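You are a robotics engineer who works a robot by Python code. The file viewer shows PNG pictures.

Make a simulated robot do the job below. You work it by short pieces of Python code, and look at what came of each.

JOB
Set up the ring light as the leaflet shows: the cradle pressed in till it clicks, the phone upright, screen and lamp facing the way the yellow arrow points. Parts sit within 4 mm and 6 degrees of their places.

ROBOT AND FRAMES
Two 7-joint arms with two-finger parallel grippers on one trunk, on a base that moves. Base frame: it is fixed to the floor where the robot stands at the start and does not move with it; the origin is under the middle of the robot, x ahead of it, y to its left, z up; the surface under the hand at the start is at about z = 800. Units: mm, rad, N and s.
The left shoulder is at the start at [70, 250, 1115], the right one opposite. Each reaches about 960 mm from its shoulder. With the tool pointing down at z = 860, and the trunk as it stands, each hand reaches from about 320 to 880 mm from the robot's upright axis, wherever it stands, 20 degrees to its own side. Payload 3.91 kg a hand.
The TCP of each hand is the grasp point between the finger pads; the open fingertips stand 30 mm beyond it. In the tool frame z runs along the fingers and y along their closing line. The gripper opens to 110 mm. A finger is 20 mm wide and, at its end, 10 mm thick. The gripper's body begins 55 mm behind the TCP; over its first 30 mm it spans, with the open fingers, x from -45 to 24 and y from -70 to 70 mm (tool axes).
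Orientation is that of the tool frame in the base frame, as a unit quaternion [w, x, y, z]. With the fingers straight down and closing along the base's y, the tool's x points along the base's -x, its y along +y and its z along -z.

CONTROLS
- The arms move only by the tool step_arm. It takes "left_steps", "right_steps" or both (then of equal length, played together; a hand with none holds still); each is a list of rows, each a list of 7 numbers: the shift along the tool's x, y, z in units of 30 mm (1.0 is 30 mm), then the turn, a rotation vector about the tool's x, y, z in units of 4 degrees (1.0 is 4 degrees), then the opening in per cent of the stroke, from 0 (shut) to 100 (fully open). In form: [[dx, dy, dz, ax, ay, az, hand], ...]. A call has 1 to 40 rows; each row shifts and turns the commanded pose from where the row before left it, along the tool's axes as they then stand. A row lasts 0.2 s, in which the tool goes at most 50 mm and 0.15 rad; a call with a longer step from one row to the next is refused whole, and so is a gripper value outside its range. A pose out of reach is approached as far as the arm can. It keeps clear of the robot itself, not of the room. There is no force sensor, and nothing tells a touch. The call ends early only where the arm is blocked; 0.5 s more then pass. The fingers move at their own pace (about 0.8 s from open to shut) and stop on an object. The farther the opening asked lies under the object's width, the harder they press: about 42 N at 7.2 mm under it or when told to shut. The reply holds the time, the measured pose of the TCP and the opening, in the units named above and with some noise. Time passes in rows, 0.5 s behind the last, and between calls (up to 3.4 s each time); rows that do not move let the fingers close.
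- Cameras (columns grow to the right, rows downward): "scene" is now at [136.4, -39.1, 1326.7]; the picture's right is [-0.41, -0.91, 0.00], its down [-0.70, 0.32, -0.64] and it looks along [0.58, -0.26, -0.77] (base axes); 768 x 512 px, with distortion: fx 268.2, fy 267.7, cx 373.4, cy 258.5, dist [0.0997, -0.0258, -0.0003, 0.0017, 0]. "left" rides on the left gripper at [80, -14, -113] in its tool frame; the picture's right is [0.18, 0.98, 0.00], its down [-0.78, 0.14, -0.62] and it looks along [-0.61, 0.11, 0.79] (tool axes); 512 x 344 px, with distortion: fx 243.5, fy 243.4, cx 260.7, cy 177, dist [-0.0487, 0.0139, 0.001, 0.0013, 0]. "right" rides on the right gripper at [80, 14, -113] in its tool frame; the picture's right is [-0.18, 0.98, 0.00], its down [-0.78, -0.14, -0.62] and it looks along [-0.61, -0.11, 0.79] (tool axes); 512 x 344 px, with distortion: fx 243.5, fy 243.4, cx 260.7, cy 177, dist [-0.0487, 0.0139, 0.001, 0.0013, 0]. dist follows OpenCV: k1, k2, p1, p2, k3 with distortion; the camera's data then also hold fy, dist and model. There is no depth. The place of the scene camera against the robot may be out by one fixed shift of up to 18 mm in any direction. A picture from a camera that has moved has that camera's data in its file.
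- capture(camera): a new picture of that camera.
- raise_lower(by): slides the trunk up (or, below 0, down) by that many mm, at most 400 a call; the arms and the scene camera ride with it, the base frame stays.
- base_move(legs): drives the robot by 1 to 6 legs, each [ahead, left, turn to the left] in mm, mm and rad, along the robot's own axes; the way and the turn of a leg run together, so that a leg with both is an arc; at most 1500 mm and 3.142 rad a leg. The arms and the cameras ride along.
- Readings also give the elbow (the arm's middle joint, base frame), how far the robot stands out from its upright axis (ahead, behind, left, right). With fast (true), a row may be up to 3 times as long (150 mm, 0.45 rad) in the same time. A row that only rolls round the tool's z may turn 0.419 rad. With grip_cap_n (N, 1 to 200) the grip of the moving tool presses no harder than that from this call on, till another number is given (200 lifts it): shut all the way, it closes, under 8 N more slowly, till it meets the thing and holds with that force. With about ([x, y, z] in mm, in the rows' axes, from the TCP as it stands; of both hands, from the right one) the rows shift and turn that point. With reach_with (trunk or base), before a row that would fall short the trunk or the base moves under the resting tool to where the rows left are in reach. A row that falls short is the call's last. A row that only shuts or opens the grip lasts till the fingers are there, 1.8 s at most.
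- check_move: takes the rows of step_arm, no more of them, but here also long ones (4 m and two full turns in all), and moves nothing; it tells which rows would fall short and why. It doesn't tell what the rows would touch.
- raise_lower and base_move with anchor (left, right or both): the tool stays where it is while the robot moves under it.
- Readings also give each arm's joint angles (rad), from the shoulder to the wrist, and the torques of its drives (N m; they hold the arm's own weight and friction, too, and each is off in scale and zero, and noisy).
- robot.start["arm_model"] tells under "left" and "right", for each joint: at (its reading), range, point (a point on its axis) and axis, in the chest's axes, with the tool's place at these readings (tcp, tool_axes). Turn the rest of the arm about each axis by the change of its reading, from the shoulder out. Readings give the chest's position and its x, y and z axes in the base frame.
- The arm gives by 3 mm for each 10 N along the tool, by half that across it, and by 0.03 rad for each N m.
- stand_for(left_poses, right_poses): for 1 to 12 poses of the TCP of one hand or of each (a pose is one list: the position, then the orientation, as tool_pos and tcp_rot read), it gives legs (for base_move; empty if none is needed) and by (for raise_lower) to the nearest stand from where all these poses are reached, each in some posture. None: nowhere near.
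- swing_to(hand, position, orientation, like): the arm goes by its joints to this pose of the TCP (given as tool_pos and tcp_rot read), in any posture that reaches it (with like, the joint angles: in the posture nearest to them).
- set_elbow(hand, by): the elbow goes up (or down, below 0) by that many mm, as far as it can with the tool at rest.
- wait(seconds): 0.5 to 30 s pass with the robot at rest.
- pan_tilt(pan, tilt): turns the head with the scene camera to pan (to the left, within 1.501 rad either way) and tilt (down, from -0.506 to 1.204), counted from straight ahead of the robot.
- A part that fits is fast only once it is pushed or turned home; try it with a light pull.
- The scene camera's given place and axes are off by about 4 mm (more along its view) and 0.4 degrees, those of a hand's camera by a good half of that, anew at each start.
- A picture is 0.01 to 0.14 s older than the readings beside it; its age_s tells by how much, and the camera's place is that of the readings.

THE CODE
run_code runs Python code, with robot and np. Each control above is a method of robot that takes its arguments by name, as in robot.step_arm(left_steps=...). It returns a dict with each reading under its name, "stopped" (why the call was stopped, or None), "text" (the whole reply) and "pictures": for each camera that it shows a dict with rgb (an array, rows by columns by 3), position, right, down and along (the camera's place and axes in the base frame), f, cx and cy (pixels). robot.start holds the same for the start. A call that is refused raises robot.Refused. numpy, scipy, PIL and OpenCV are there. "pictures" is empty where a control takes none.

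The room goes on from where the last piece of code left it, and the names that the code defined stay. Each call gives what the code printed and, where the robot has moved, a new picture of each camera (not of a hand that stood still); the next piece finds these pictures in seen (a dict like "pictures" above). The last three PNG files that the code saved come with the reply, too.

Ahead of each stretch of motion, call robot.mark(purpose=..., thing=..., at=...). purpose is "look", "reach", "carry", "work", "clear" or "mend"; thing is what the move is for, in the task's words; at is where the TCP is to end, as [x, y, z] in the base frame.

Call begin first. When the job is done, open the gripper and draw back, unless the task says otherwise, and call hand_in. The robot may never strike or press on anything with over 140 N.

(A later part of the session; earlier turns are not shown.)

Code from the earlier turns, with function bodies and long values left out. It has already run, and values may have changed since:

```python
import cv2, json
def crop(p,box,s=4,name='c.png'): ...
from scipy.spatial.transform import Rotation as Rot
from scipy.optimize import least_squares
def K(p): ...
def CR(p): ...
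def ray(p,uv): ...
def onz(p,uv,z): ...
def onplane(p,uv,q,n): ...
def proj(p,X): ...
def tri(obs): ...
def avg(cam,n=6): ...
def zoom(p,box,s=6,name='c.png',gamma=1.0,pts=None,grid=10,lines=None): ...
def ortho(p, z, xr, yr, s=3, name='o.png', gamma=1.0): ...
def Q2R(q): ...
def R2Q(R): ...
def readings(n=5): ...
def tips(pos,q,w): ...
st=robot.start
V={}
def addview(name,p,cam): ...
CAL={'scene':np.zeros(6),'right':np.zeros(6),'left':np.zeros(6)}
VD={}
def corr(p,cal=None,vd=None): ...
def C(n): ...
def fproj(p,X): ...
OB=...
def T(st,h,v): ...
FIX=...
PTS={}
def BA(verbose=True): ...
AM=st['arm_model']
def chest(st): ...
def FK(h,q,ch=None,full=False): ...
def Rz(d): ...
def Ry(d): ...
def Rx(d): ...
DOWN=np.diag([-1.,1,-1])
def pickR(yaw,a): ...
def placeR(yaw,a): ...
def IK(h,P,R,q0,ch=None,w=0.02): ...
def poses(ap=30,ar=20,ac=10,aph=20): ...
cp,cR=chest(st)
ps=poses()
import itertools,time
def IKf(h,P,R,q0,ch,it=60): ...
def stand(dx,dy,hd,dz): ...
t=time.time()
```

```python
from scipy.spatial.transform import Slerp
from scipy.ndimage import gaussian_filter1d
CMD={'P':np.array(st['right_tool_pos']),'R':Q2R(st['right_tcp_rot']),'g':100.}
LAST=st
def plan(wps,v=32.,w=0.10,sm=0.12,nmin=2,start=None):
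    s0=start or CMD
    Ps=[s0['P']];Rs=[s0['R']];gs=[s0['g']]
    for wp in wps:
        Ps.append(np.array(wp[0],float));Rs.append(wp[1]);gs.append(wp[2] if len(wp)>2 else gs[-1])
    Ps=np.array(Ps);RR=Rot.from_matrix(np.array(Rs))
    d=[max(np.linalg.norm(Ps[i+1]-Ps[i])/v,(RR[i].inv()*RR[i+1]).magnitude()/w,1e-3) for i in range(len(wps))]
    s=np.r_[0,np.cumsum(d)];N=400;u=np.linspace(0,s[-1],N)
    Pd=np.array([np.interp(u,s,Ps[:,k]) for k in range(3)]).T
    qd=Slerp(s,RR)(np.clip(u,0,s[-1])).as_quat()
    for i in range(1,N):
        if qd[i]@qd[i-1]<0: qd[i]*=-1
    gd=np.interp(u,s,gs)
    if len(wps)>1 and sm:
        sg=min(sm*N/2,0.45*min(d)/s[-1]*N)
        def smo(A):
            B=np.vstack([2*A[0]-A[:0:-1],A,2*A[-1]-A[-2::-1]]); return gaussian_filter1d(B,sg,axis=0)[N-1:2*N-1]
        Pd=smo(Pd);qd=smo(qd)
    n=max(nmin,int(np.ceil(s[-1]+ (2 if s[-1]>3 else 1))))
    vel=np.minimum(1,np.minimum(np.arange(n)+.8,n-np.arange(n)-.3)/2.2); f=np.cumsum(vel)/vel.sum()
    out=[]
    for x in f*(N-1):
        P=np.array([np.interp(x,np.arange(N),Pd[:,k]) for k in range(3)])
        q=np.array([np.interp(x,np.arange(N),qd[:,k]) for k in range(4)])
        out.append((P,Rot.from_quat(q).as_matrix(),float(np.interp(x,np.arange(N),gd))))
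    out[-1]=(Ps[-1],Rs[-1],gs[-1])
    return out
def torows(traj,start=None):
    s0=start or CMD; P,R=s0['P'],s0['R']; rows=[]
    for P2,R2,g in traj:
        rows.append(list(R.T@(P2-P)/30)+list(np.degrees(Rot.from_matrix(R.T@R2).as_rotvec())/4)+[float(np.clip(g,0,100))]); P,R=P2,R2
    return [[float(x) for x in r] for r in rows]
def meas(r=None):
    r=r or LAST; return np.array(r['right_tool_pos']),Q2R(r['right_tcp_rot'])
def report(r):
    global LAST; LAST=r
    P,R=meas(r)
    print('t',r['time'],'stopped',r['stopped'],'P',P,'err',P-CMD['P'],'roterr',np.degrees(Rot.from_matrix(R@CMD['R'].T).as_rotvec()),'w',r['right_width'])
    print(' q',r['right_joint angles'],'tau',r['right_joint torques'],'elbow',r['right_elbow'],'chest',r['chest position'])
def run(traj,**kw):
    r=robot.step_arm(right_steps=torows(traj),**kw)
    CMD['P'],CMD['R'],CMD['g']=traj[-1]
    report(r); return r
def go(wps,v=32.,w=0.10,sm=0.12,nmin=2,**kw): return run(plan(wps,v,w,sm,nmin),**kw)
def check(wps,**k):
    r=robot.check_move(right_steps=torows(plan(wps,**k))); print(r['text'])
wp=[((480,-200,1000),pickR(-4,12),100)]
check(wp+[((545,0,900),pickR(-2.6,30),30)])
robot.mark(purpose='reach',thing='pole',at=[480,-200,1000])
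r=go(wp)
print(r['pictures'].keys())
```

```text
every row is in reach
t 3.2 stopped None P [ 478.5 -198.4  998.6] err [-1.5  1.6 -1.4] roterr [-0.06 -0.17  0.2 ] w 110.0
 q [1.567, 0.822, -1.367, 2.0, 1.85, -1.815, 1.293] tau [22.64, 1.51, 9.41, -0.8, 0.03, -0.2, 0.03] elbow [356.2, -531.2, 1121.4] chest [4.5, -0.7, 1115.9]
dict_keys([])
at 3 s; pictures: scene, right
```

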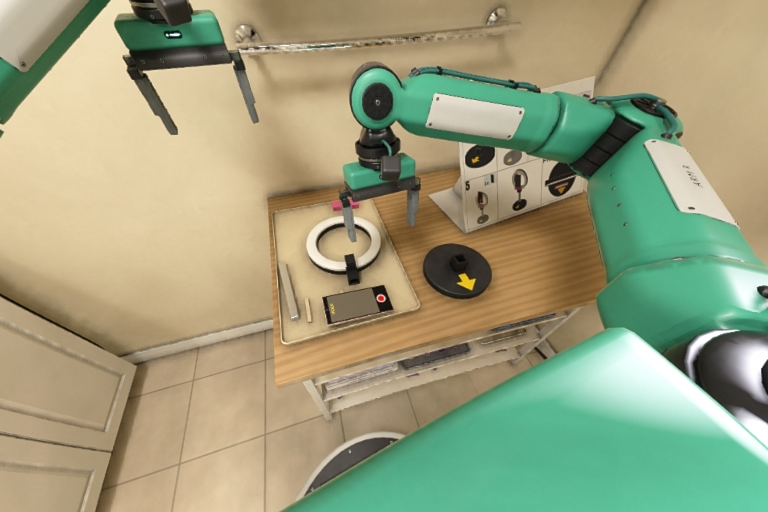

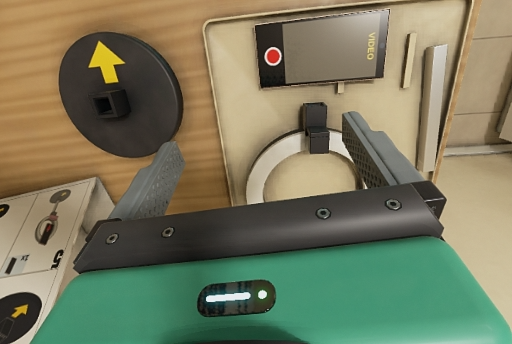

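```python
def snap(i,cams=('right','scene'),n=5):
    for c in cams: addview(c[0].upper()+str(i),avg(c,n),c)
snap(1)
RD={0:st,1:LAST}
def camintool(p,r):
    P,R=meas(r); return R.T@(p['position']-P),R.T@CR(p)
print(camintool(V['R0'],st)); print(camintool(V['R1'],LAST))
for i in range(3):
    p=robot.capture(camera='right')['pictures']['right']; print(p['position'],p['along'])
zoom(V['R1'],(50,25,195,165),8,'a.png',0.55)
zoom(V['R1'],(245,0,395,165),7,'b.png',0.6)
zoom(V['R1'],(390,0,490,185),7,'c.png',0.9)
```

```text
(array([  81.4 ,   12.68, -112.18]), array([[-0.17, -0.78, -0.61],
       [ 0.98, -0.14, -0.11],
       [-0.  , -0.62,  0.79]]))
(array([  81.33,   12.22, -115.9 ]), array([[-0.18, -0.78, -0.61],
       [ 0.98, -0.14, -0.11],
       [ 0.  , -0.62,  0.79]]))
[ 423.6 -182.4 1128.7] [ 0.42 -0.14 -0.9 ]
[ 423.6 -182.4 1128.7] [ 0.42 -0.14 -0.9 ]
[ 423.6 -182.4 1128.7] [ 0.42 -0.14 -0.9 ]
at 3 s; pictures: a.png, b.png, c.png
```

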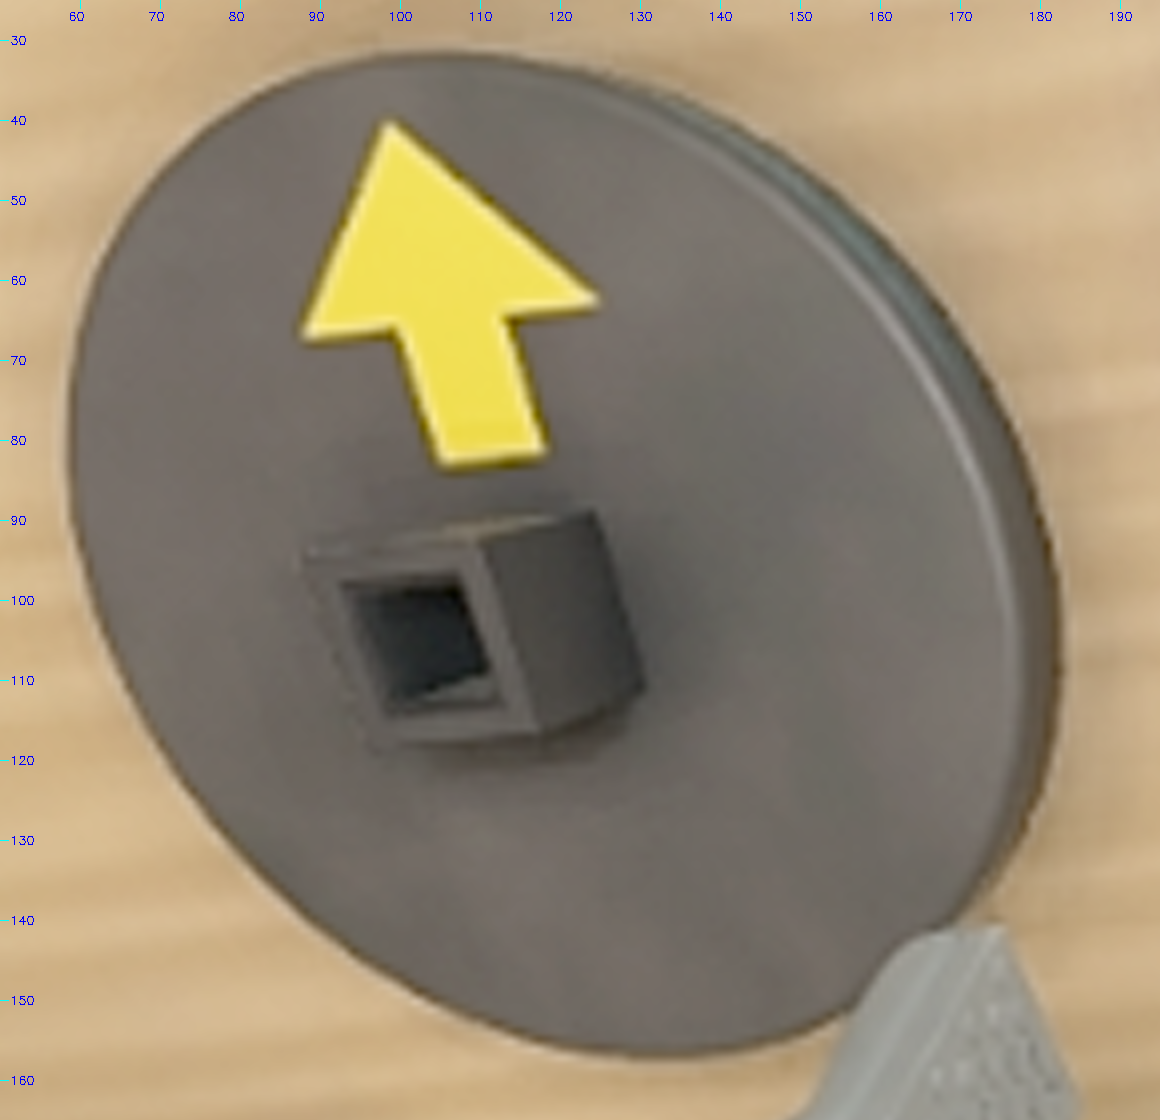

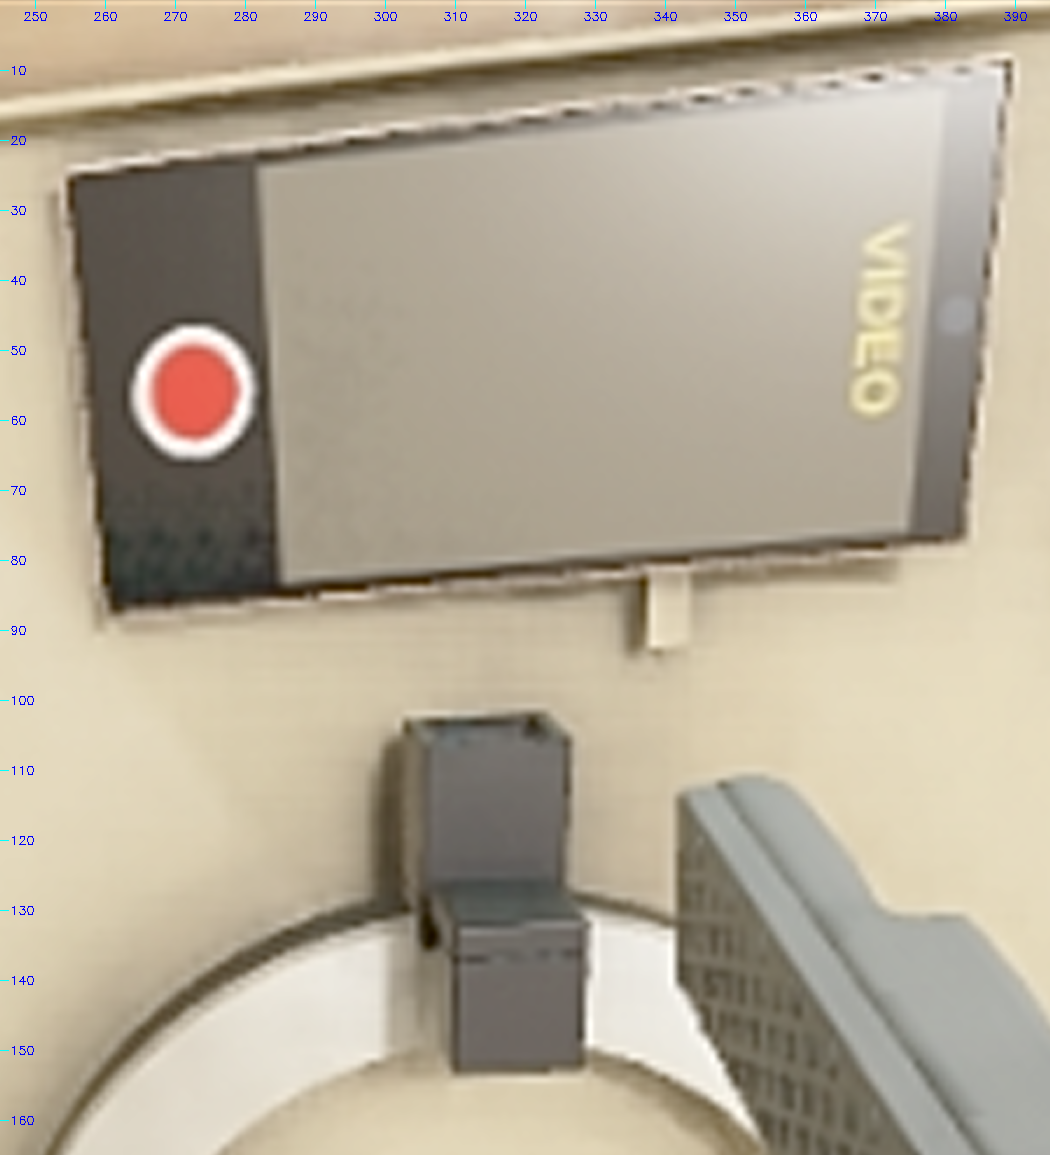

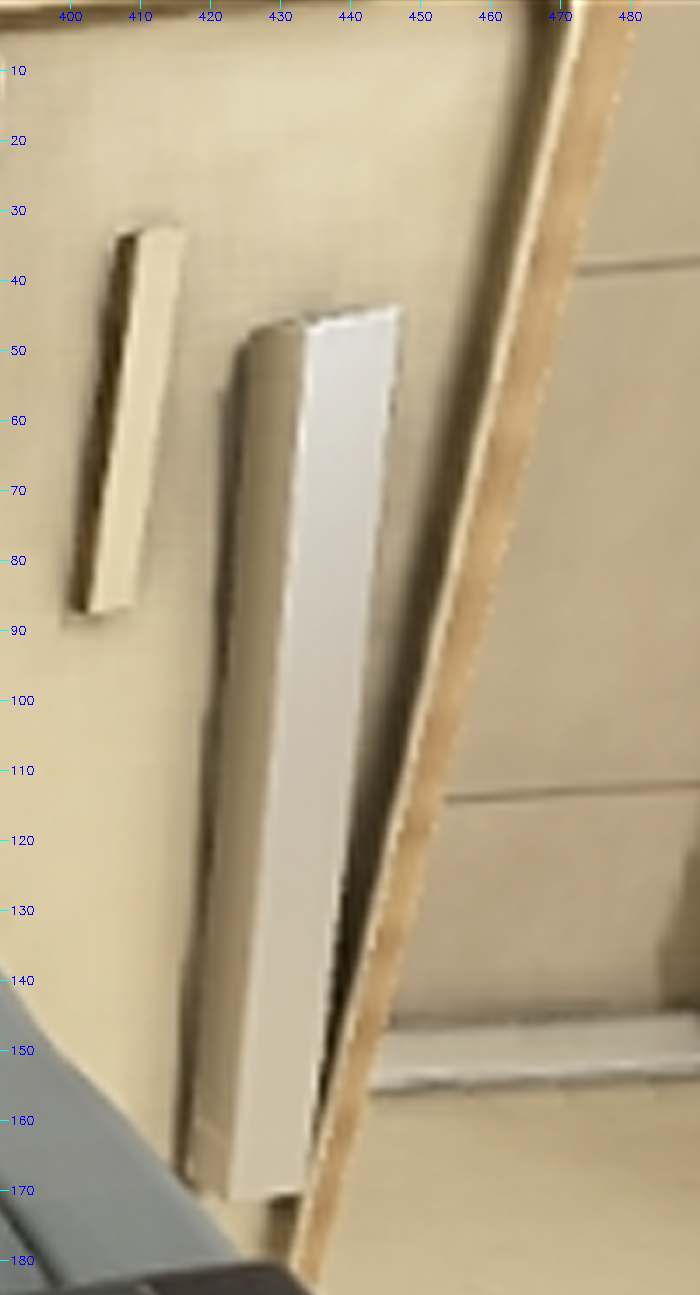

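```python
print('seen',seen['right']['position'],seen['scene']['position'],V['S1']['position'])
for i in range(3):
    r=robot.wait(seconds=0.5)
    p=robot.capture(camera='right')['pictures']['right']
    print(r['time'],r['right_tool_pos'],r['right_tcp_rot'],r['chest position'],r['robot x, y, heading'],p['position'],[round(float(x),4) for x in p['along']],FK('right',r['right_joint angles'],chest(r))[0])
```

```text
seen [ 423.6 -182.4 1128.7] [ 137.3  -38.3 1328.3] [ 137.3  -38.3 1328.3]
3.8 [478.6, -198.4, 998.6] [-0.103, 0.033, 0.994, 0.003] [4.5, -0.7, 1115.9] [-0.8, -1.5, -0.001] [ 423.7 -182.3 1128.8] [0.4227, -0.1373, -0.8958] [ 474.35 -196.86 1002.64]
4.3 [478.6, -198.3, 998.6] [-0.103, 0.033, 0.994, 0.003] [4.5, -0.7, 1115.9] [-0.8, -1.5, -0.001] [ 423.7 -182.3 1128.7] [0.4226, -0.1372, -0.8958] [ 474.35 -196.86 1002.64]
4.8 [478.6, -198.3, 998.6] [-0.103, 0.033, 0.994, 0.003] [4.5, -0.7, 1115.9] [-0.8, -1.5, -0.001] [ 423.7 -182.3 1128.7] [0.4226, -0.1372, -0.8958] [ 474.35 -196.86 1002.64]
at 5 s; pictures: scene
```

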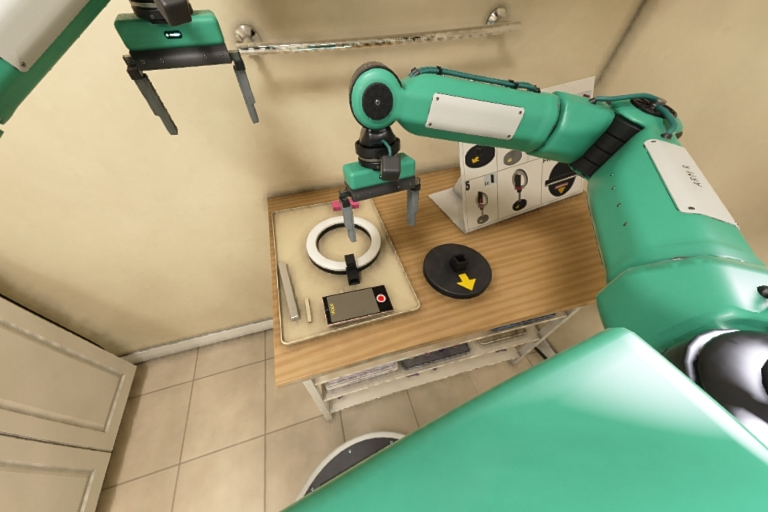

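```python
from scipy.ndimage import map_coordinates
def undist(p,uv): return cv2.undistortPointsIter(np.array(uv,float).reshape(-1,1,2),K(p),np.array(p['dist'],float),None,K(p),(3,100,1e-10)).reshape(-1,2)
def redist(p,uv):
    uv=np.array(uv,float).reshape(-1,2); X=np.c_[(uv[:,0]-p['cx'])/p['f'],(uv[:,1]-p['cy'])/p['fy'],np.ones(len(uv))]
    return cv2.projectPoints(X,np.zeros(3),np.zeros(3),K(p),np.array(p['dist'],float))[0].reshape(-1,2)
def gray(p): return p['rgb'].astype(float)@[.3,.59,.11]
def edgepts(p,a,b,rad=1.5,m=0.2,img=None,pol=0):
    G=gray(p) if img is None else img
    A,B=undist(p,[a,b]); L=np.linalg.norm(B-A); n=max(4,int(L))
    mm=min(m,2.5/L) if m<=0.2 else m
    c=redist(p,A+(B-A)*np.linspace(mm,1-mm,n)[:,None])
    t=(np.array(b)-np.array(a)); t=t/np.linalg.norm(t); nn=np.array([-t[1],t[0]])
    s=np.arange(-rad-.5,rad+.501,0.1)
    Q=c[:,None,:]+s[None,:,None]*nn
    I=map_coordinates(G,[Q[...,1],Q[...,0]],order=3,mode='nearest')
    D=I[:,10:]-I[:,:-10]; ss=s[5:-5]
    if pol==0: pol=np.sign(D.mean(0)[np.argmax(np.abs(D.mean(0)))])
    D=D*pol; k=D.argmax(1)
    return c+ss[k][:,None]*nn,D.max(1)
def fitline(p,a,b,**k):
    for it in range(2):
        e,w=edgepts(p,a,b,**k); U=undist(p,e); w=np.clip(w,1e-3,None); w0=w.copy()
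        for j in range(4):
            c=(U*w[:,None]).sum(0)/w.sum(); d=np.linalg.svd((U-c)*np.sqrt(w)[:,None])[2][0]; n=np.array([-d[1],d[0]])
            w=w0/(1+(((U-c)@n)/0.3)**2)
        A=undist(p,[a,b]); A=A-np.outer((A-c)@n,n); a,b=redist(p,A)
    return np.r_[n,-n@c]
def rpoly(p,cs,**k):
    n=len(cs); Ls=[fitline(p,cs[i],cs[(i+1)%n],**k) for i in range(n)]
    out=[]
    for i in range(n):
        x=np.cross(Ls[i-1],Ls[i]); out.append(x[:2]/x[2])
    return redist(p,out)
def addpoly(view,names,cs,**k):
    o=rpoly(V[view],cs,**k)
    for n,u in zip(names,o):
        if n: OB.setdefault(n,{})[view]=tuple(u)
    print(view,names[0],np.round(o-np.array(cs),1).tolist()); return o
ARR=['arrTip','arrL','arrIL','arrBL','arrBR','arrIR','arrR']
addpoly('R0',ARR,[(281.3,35.9),(298.6,57.4),(287,57.8),(286.8,72.6),(274.1,72.9),(274.3,58.4),(262.9,58.7)])
addpoly('R1',ARR,[(98.3,39.7),(125.6,62.7),(113.2,64.7),(118.7,81.7),(105,83.3),(99.6,66),(87.4,67.5)])
for v in ['S0','S1']: addpoly(v,ARR,[(471.2,290.4),(455.3,282.1),(461.3,280.4),(457.0,273.5),(464.5,271.5),(468.7,278.9),(475.9,277.1)],rad=1.0)
SCR=['scBn','scTn','scTf','scBf']
addpoly('R1',SCR,[(281.7,24),(380,12),(374.6,75.8),(284.8,83.3)])
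for v in ['S0','S1']: addpoly(v,SCR,[(378.8,310.5),(330.5,322),(325.5,295.7),(371.2,287.4)],rad=1.0)
OB['scBn']['R0']=(437.3,38.0);OB['scBf']['R0']=(421.6,84.3);OB['scTf']['R0']=(493.3,84.6)
OB['red']['R1']=(272.7,55.8)
OB['phBRf']['R1']=(260.6,87.4);OB['phBRn']['R1']=(254.4,25.1);OB['phTLf']['R1']=(382.7,77.2)
OB['blkL']['R1']=(328.3,152.7);OB['blkR']['R1']=(309.7,153.2)
OB['poleFL']['R1']=(432.7,170.7)
for n,u in zip(['soNR','soNL','soFL','soFR'],[(92.3,97.6),(107.5,96.3),(113,113.3),(98.6,114.8)]): OB[n]['R1']=u
OB['poleFR']={'R1':(422.4,171.5),'L0':(253.6,10.0),'S0':(284.3,261.3)}
OB['poleNL']={'R1':(447.3,43.3),'S0':(289.3,315.8)}
OB['poleNR']={'R1':(433.3,45.6),'S0':(296.6,314.0)}
OB['leafL']['R1']=(97.5,176.8)
FIX+=[('R1',T(RD[1],'right',(10,55,30)),(342,112.5),2.0),('R1',T(RD[1],'right',(10,-55,30)),(175.5,140.6),2.0)]
import inspect
def BA(verbose=True,vp=1.0,vr=.001):
    names=[k for k in OB if len(OB[k])>1]; cams=['scene','right','left']
    vs=sorted({v for k in names for v in OB[k]}|{f[0] for f in FIX})
    X0=np.array([tri([(C(v),uv) for v,uv in OB[k].items()])[0] for k in names])
    sig={'scene':np.array([10,10,10,.005,.005,.005]),'right':np.array([2,2,2,.004,.004,.004]),'left':np.array([2,2,2,.004,.004,.004])}
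    vsig=np.array([vp]*3+[vr]*3)
    def unpack(x):
        cal={c:x[6*i:6*i+6]*sig[c] for i,c in enumerate(cams)}
        vd={v:x[18+6*i:24+6*i]*vsig for i,v in enumerate(vs)}
        return cal,vd,x[18+6*len(vs):].reshape(-1,3)
    byv={v:([i for i,k in enumerate(names) if v in OB[k]],np.array([OB[k][v] for k in names if v in OB[k]]).reshape(-1,2)) for v in vs}
    def res(x):
        cal,vd,X=unpack(x); r=[x[:18+6*len(vs)]]
        cv={v:corr(V[v],cal,vd[v]) for v in vs}
        for v in vs:
            if len(byv[v][0]): r.append(((fproj(cv[v],X[byv[v][0]])-byv[v][1])/0.35).ravel())
        for v,W,uv,s in FIX: r.append(((fproj(cv[v],W)[0]-uv)/s))
        return np.concatenate(r)
    x0=np.r_[np.concatenate([CAL[c]/sig[c] for c in cams]),np.zeros(6*len(vs)),X0.ravel()]
    s=least_squares(res,x0,loss='soft_l1',f_scale=2.)
    cal,vd,X=unpack(s.x); CAL.update(cal); VD.update(vd)
    cov=np.linalg.inv(s.jac.T@s.jac); sd=np.sqrt(np.diag(cov)); print('cost',s.cost)
    for i,c in enumerate(cams): print(c,CAL[c][:3],np.degrees(CAL[c][3:]),'sd',(sd[6*i:6*i+6]*sig[c])[:3],np.degrees((sd[6*i:6*i+6]*sig[c])[3:]))
    for v in vs: print(v,CR(V[v])@VD[v][:3],np.degrees(VD[v][3:]))
    for i,k in enumerate(names):
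        PTS[k]=X[i]
        if verbose: print(k,X[i],{v:np.round(fproj(C(v),X[i])[0]-uv,1).tolist() for v,uv in OB[k].items()})
    if verbose:
        for v,W,uv,s_ in FIX: print(v,fproj(C(v),W)[0]-uv,end=' ')
BA()
```

```text
R0 arrTip [[0.0, 0.4], [-0.3, 0.1], [-0.1, -0.2], [-0.3, -0.1], [0.3, -0.4], [0.3, -0.1], [0.0, -0.2]]
R1 arrTip [[0.1, 0.5], [-0.3, 0.4], [-0.5, -0.6], [-0.7, -0.3], [0.2, -0.3], [0.1, 0.1], [0.4, -0.4]]
S0 arrTip [[0.2, -0.8], [-1.4, -0.5], [0.9, 0.8], [0.5, 0.4], [0.0, 0.7], [0.3, 0.1], [-0.6, 0.3]]
S1 arrTip [[0.3, -0.3], [-0.0, 0.5], [0.7, 0.7], [0.7, 1.1], [0.2, 1.2], [0.5, 0.5], [-0.5, 0.9]]
R1 scBn [[0.0, -1.7], [0.3, -2.8], [0.0, 1.8], [0.5, 1.6]]
S0 scBn [[0.6, 1.3], [0.6, 0.8], [-0.1, -0.6], [-0.7, -1.3]]
S1 scBn [[0.8, 1.4], [1.0, 0.8], [0.2, -0.1], [-0.4, -0.9]]
cost 68.40382386418835
scene [-7.73 -3.43 -5.49] [-0.16 -0.09 -0.07] sd [1.75 1.94 1.19] [0.19 0.14 0.1 ]
right [ 2.42  1.19 -0.66] [-0.15  0.17  0.  ] sd [0.86 0.9  0.89] [0.18 0.13 0.11]
left [ 1.08 -0.24  2.54] [-0.18 -0.02  0.17] sd [1.05 1.04 1.24] [0.2  0.16 0.16]
L0 [ 0.24  0.31 -0.48] [-0.01 -0.    0.01]
R0 [0.76 0.1  0.28] [-0.03  0.04 -0.  ]
R1 [-0.47  0.42  0.15] [ 0.02 -0.03  0.  ]
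S0 [0.07 0.05 0.12] [-0. -0.  0.]
S1 [-0.04  0.02 -0.05] [-0.   -0.   -0.01]
phBRf [ 454.88 -198.84  809.68] {'S0': [-0.1, 0.0], 'R0': [-0.1, 0.2], 'R1': [-0.0, -0.2]}
phBRn [ 387.57 -189.82  809.59] {'S0': [0.1, -0.1], 'R0': [0.1, -0.5], 'R1': [0.0, 0.4]}
phTLf [474.43 -56.96 824.48] {'S0': [-0.2, -0.3], 'R0': [-0.2, -0.0], 'R1': [0.1, -0.2]}
red [ 423.46 -176.51  812.8 ] {'S0': [-0.0, 0.0], 'R0': [0.0, -0.0], 'R1': [-0.0, 0.0]}
blkL [ 539.74 -135.55  857.82] {'S0': [-0.5, -0.2], 'R0': [-0.1, 0.2], 'R1': [-0.2, -0.3]}
blkR [ 535.85 -156.58  857.87] {'S0': [0.2, -0.2], 'R0': [-0.1, 0.0], 'R1': [0.2, -0.1]}
crL [ 790.78 -185.05  816.96] {'S0': [0.0, -0.0], 'L0': [0.0, -0.0]}
crR [ 770.86 -259.52  819.08] {'S0': [-0.1, 0.1], 'L0': [-0.1, 0.0]}
poleFL [616.63  10.95 816.34] {'S0': [0.2, -0.0], 'L0': [-0.1, 0.4], 'R0': [1.2, -0.3], 'R1': [-0.5, -0.0]}
arrTip [ 356.41 -370.9   817.65] {'S0': [-0.1, -0.1], 'R0': [-0.1, -0.2], 'R1': [0.0, 0.0], 'S1': [-0.1, -0.1]}
arrL [ 387.52 -350.44  817.73] {'S0': [1.4, 0.5], 'R0': [0.3, 0.2], 'R1': [0.1, 0.1], 'S1': [0.1, -0.1]}
arrR [ 379.54 -399.51  817.78] {'S0': [0.0, 0.1], 'R0': [0.1, -0.2], 'R1': [-0.1, 0.3], 'S1': [-0.1, 0.0]}
arrBL [ 404.32 -369.26  817.95] {'S0': [0.3, 0.0], 'R0': [0.1, -0.1], 'R1': [0.2, 0.1], 'S1': [0.2, -0.2]}
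arrBR [ 401.72 -386.53  818.07] {'S0': [0.1, 0.2], 'R0': [0.1, 0.2], 'R1': [-0.0, -0.0], 'S1': [0.1, 0.1]}
soFL [ 437.09 -373.25  850.12] {'S0': [-0.4, 0.5], 'R0': [-0.0, 0.2], 'R1': [-0.2, -0.0]}
soFR [ 434.3  -392.25  848.98] {'S0': [-0.3, -0.0], 'R0': [-0.1, 0.1], 'R1': [-0.0, -0.1]}
soNR [ 414.62 -388.66  850.12] {'S0': [-0.1, 0.1], 'R0': [0.0, -0.0], 'R1': [-0.1, 0.1]}
soNL [ 417.79 -370.33  849.64] {'S0': [-0.4, 0.1], 'R0': [-0.1, 0.0], 'R1': [-0.1, -0.0]}
tblFL [913.75 -13.35 796.7 ] {'S0': [-0.2, 0.1], 'L0': [-0.1, -0.0]}
leafL [ 522.97 -480.66  802.56] {'S0': [-0.1, 0.1], 'R0': [-0.0, 0.2], 'R1': [-0.1, -0.1]}
leafR [ 523.42 -903.6   800.94] {'S0': [0.1, 0.1], 'R0': [0.1, 0.1]}
leafArr [ 532.08 -817.96  818.11] {'S0': [0.2, 0.2], 'R0': [0.1, 0.2]}
arrIL [ 384.37 -366.57  817.49] {'R0': [-0.1, -0.2], 'R1': [0.0, 0.0], 'S0': [-0.2, -0.4], 'S1': [0.1, 0.2]}
arrIR [ 382.25 -383.68  817.92] {'R0': [-0.1, -0.2], 'R1': [-0.1, 0.1], 'S0': [-0.2, -0.1], 'S1': [-0.3, 0.0]}
scBn [ 392.5  -159.38  812.9 ] {'R1': [-0.1, 0.3], 'S0': [-0.2, -0.4], 'S1': [-0.2, -0.1], 'R0': [-0.0, -1.6]}
scTn [405.3  -56.27 822.83] {'R1': [0.0, 0.0], 'S0': [0.0, -0.2], 'S1': [-0.0, 0.2]}
scTf [472.3  -65.52 823.94] {'R1': [0.4, -0.8], 'S0': [0.1, 0.1], 'S1': [0.1, -0.0], 'R0': [-0.4, 1.1]}
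scBf [ 458.21 -168.31  815.05] {'R1': [0.1, -0.5], 'S0': [0.1, 0.1], 'S1': [0.0, 0.1], 'R0': [-0.1, 1.2]}
poleFR [615.21  -2.92 815.91] {'R1': [-0.5, 0.1], 'L0': [0.3, -0.3], 'S0': [-0.7, -0.4]}
poleNL [454.97  15.84 821.55] {'R1': [0.3, 0.3], 'S0': [1.1, 0.5]}
poleNR [454.05   1.67 819.99] {'R1': [0.3, 0.2], 'S0': [0.9, 0.4]}
R0 [0.02 0.21] R0 [-0.76  0.27] R0 [-0.01 -0.97] R0 [ 0.78 -0.04] L0 [ 0.25 -0.74] L0 [-1.1   0.07] L0 [-0.01 -0.39] L0 [0.54 0.67] S0 [ 0.01 -0.32] S0 [-0.91 -0.11] S0 [ 0.01 -0.31] S0 [ 0.13 -0.58] S0 [-0.14 -0.31] R1 [-0.68 -0.13] R1 [ 2.86 -1.64]
at 5 s; pictures: none, as the robot has not moved
```

```python
robot.mark(purpose='reach',thing='pole',at=[521,6,906])
r=go([((521,6,906),pickR(-2.2,30),36)])
snap(2); RD[2]=LAST
print(camintool(V['R2'],LAST))
zoom(V['S2'],(440,60,620,240),7,'a.png',1.0,grid=0)
zoom(V['R2'],(190,0,350,215),6,'b.png',0.9)
```

```text
t 8.1 stopped None P [518.6   8.1 905. ] err [-2.4  2.1 -1. ] roterr [-0.2   0.16  0.12] w 39.8
 q [1.422, 0.26, -1.464, 1.477, 1.923, -1.78, 1.309] tau [28.24, 1.49, 9.98, 1.64, 0.27, -0.2, 0.02] elbow [459.4, -333.5, 1058.8] chest [5.9, -0.8, 1113.1]
(array([  80.81,   13.14, -113.4 ]), array([[-0.18, -0.78, -0.61],
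       [ 0.98, -0.14, -0.11],
       [-0.  , -0.62,  0.79]]))
at 8 s; pictures: scene, right, a.png, b.png
```

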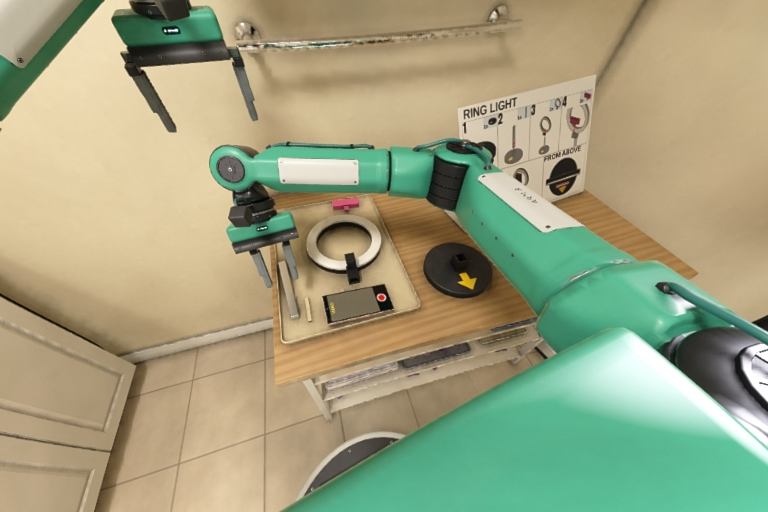

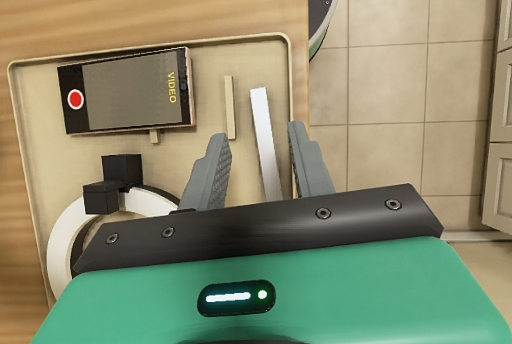

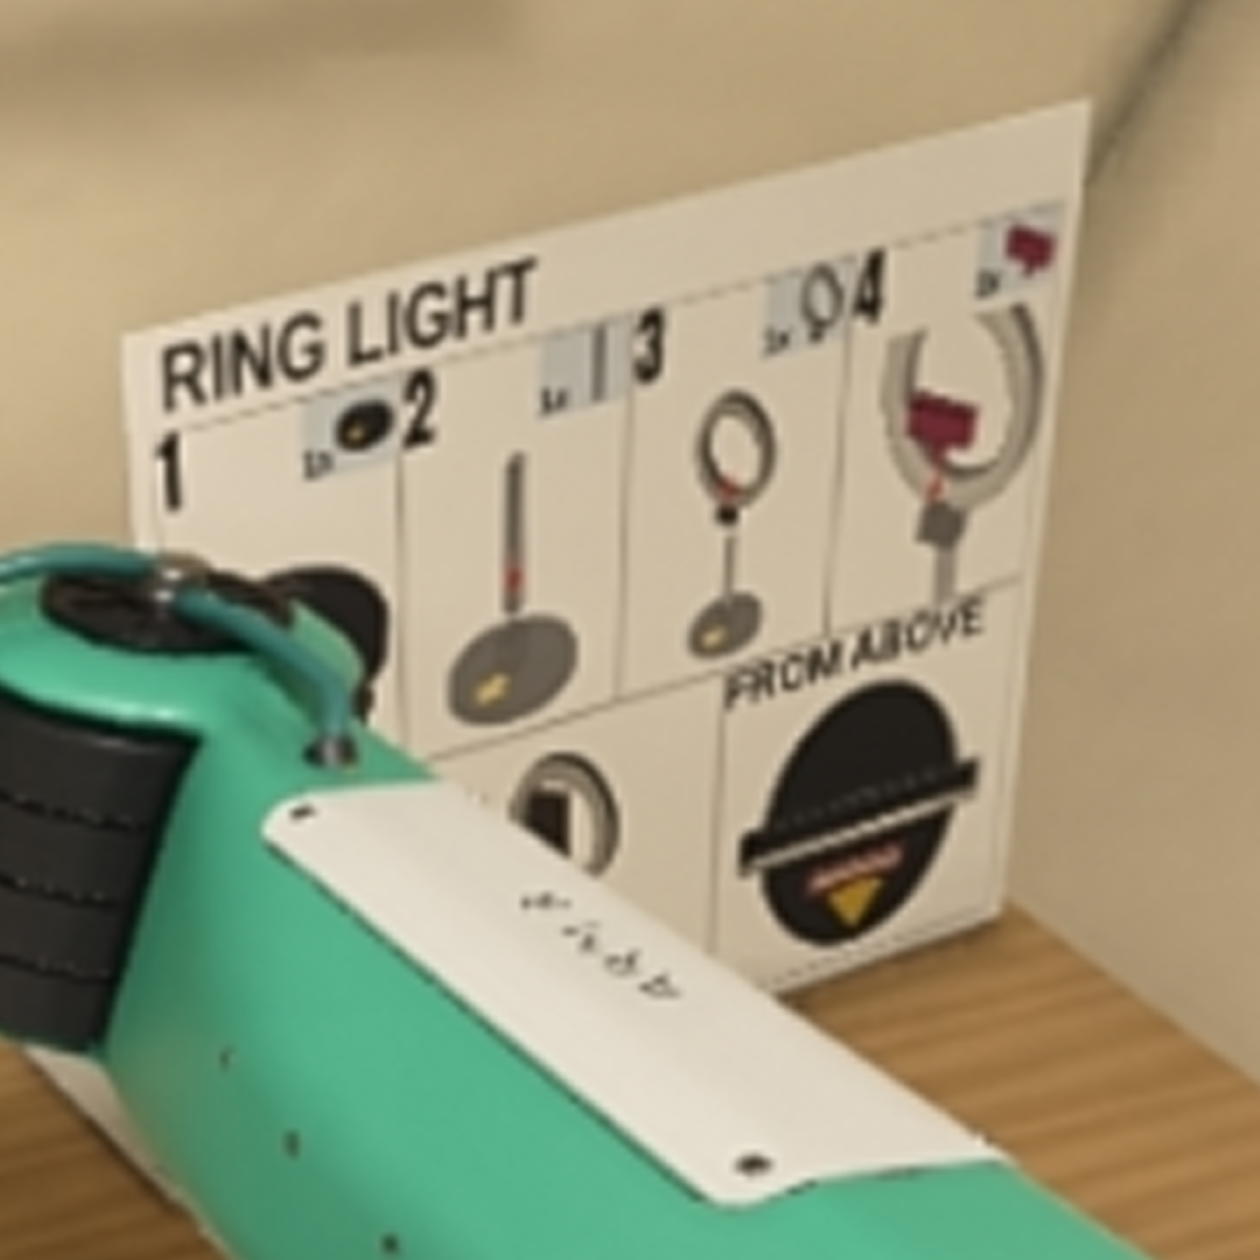

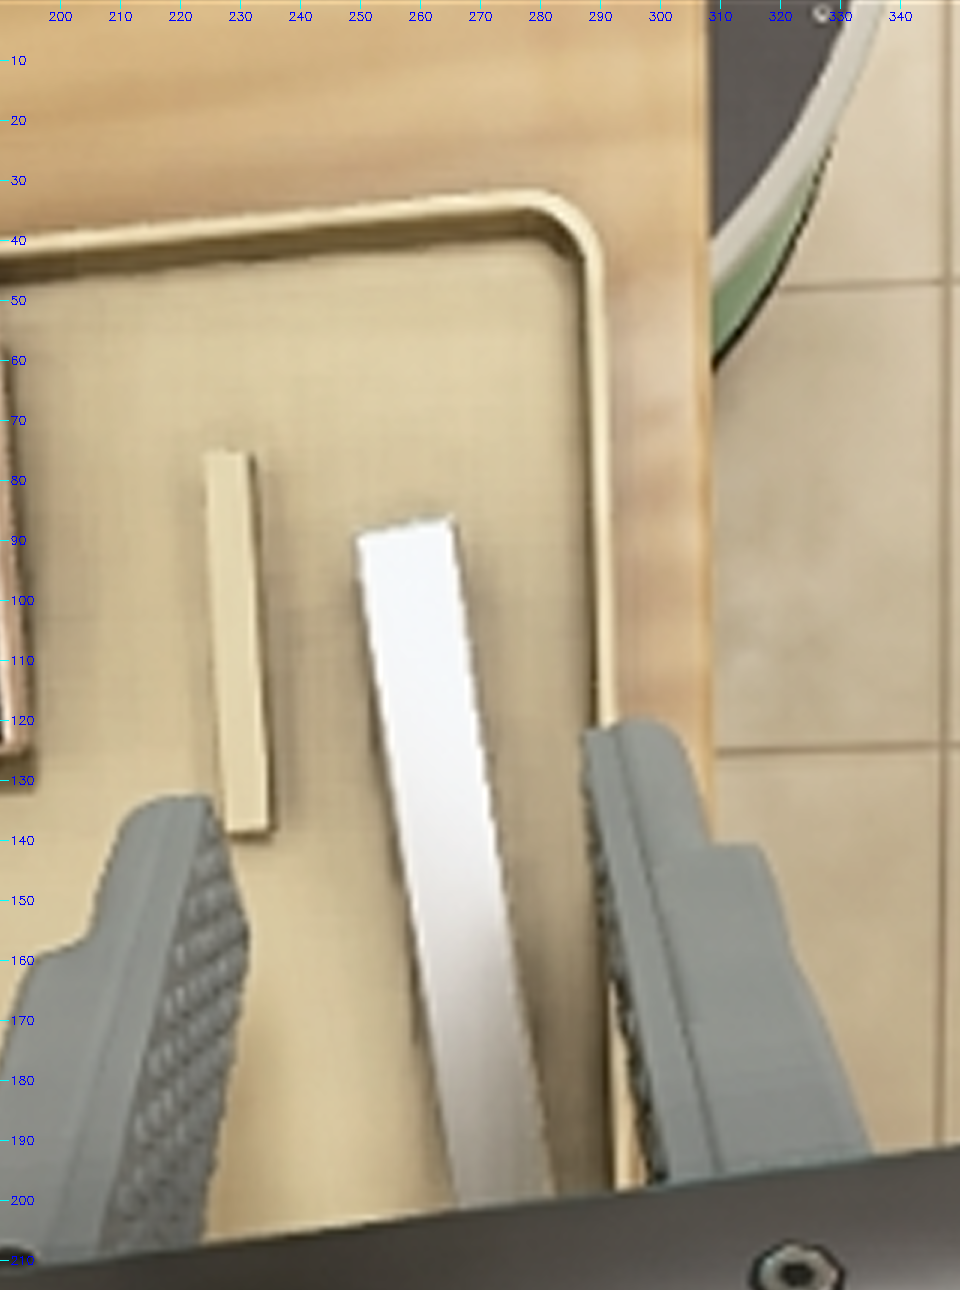

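```python
zoom(V['R2'],(45,35,205,145),8,'a.png',0.7)
zoom(V['R2'],(70,140,170,225),12,'b.png',0.45)
zoom(V['R1'],(290,92,345,160),16,'c.png',0.45,grid=5)
```

```text
at 8 s; pictures: a.png, b.png, c.png
```

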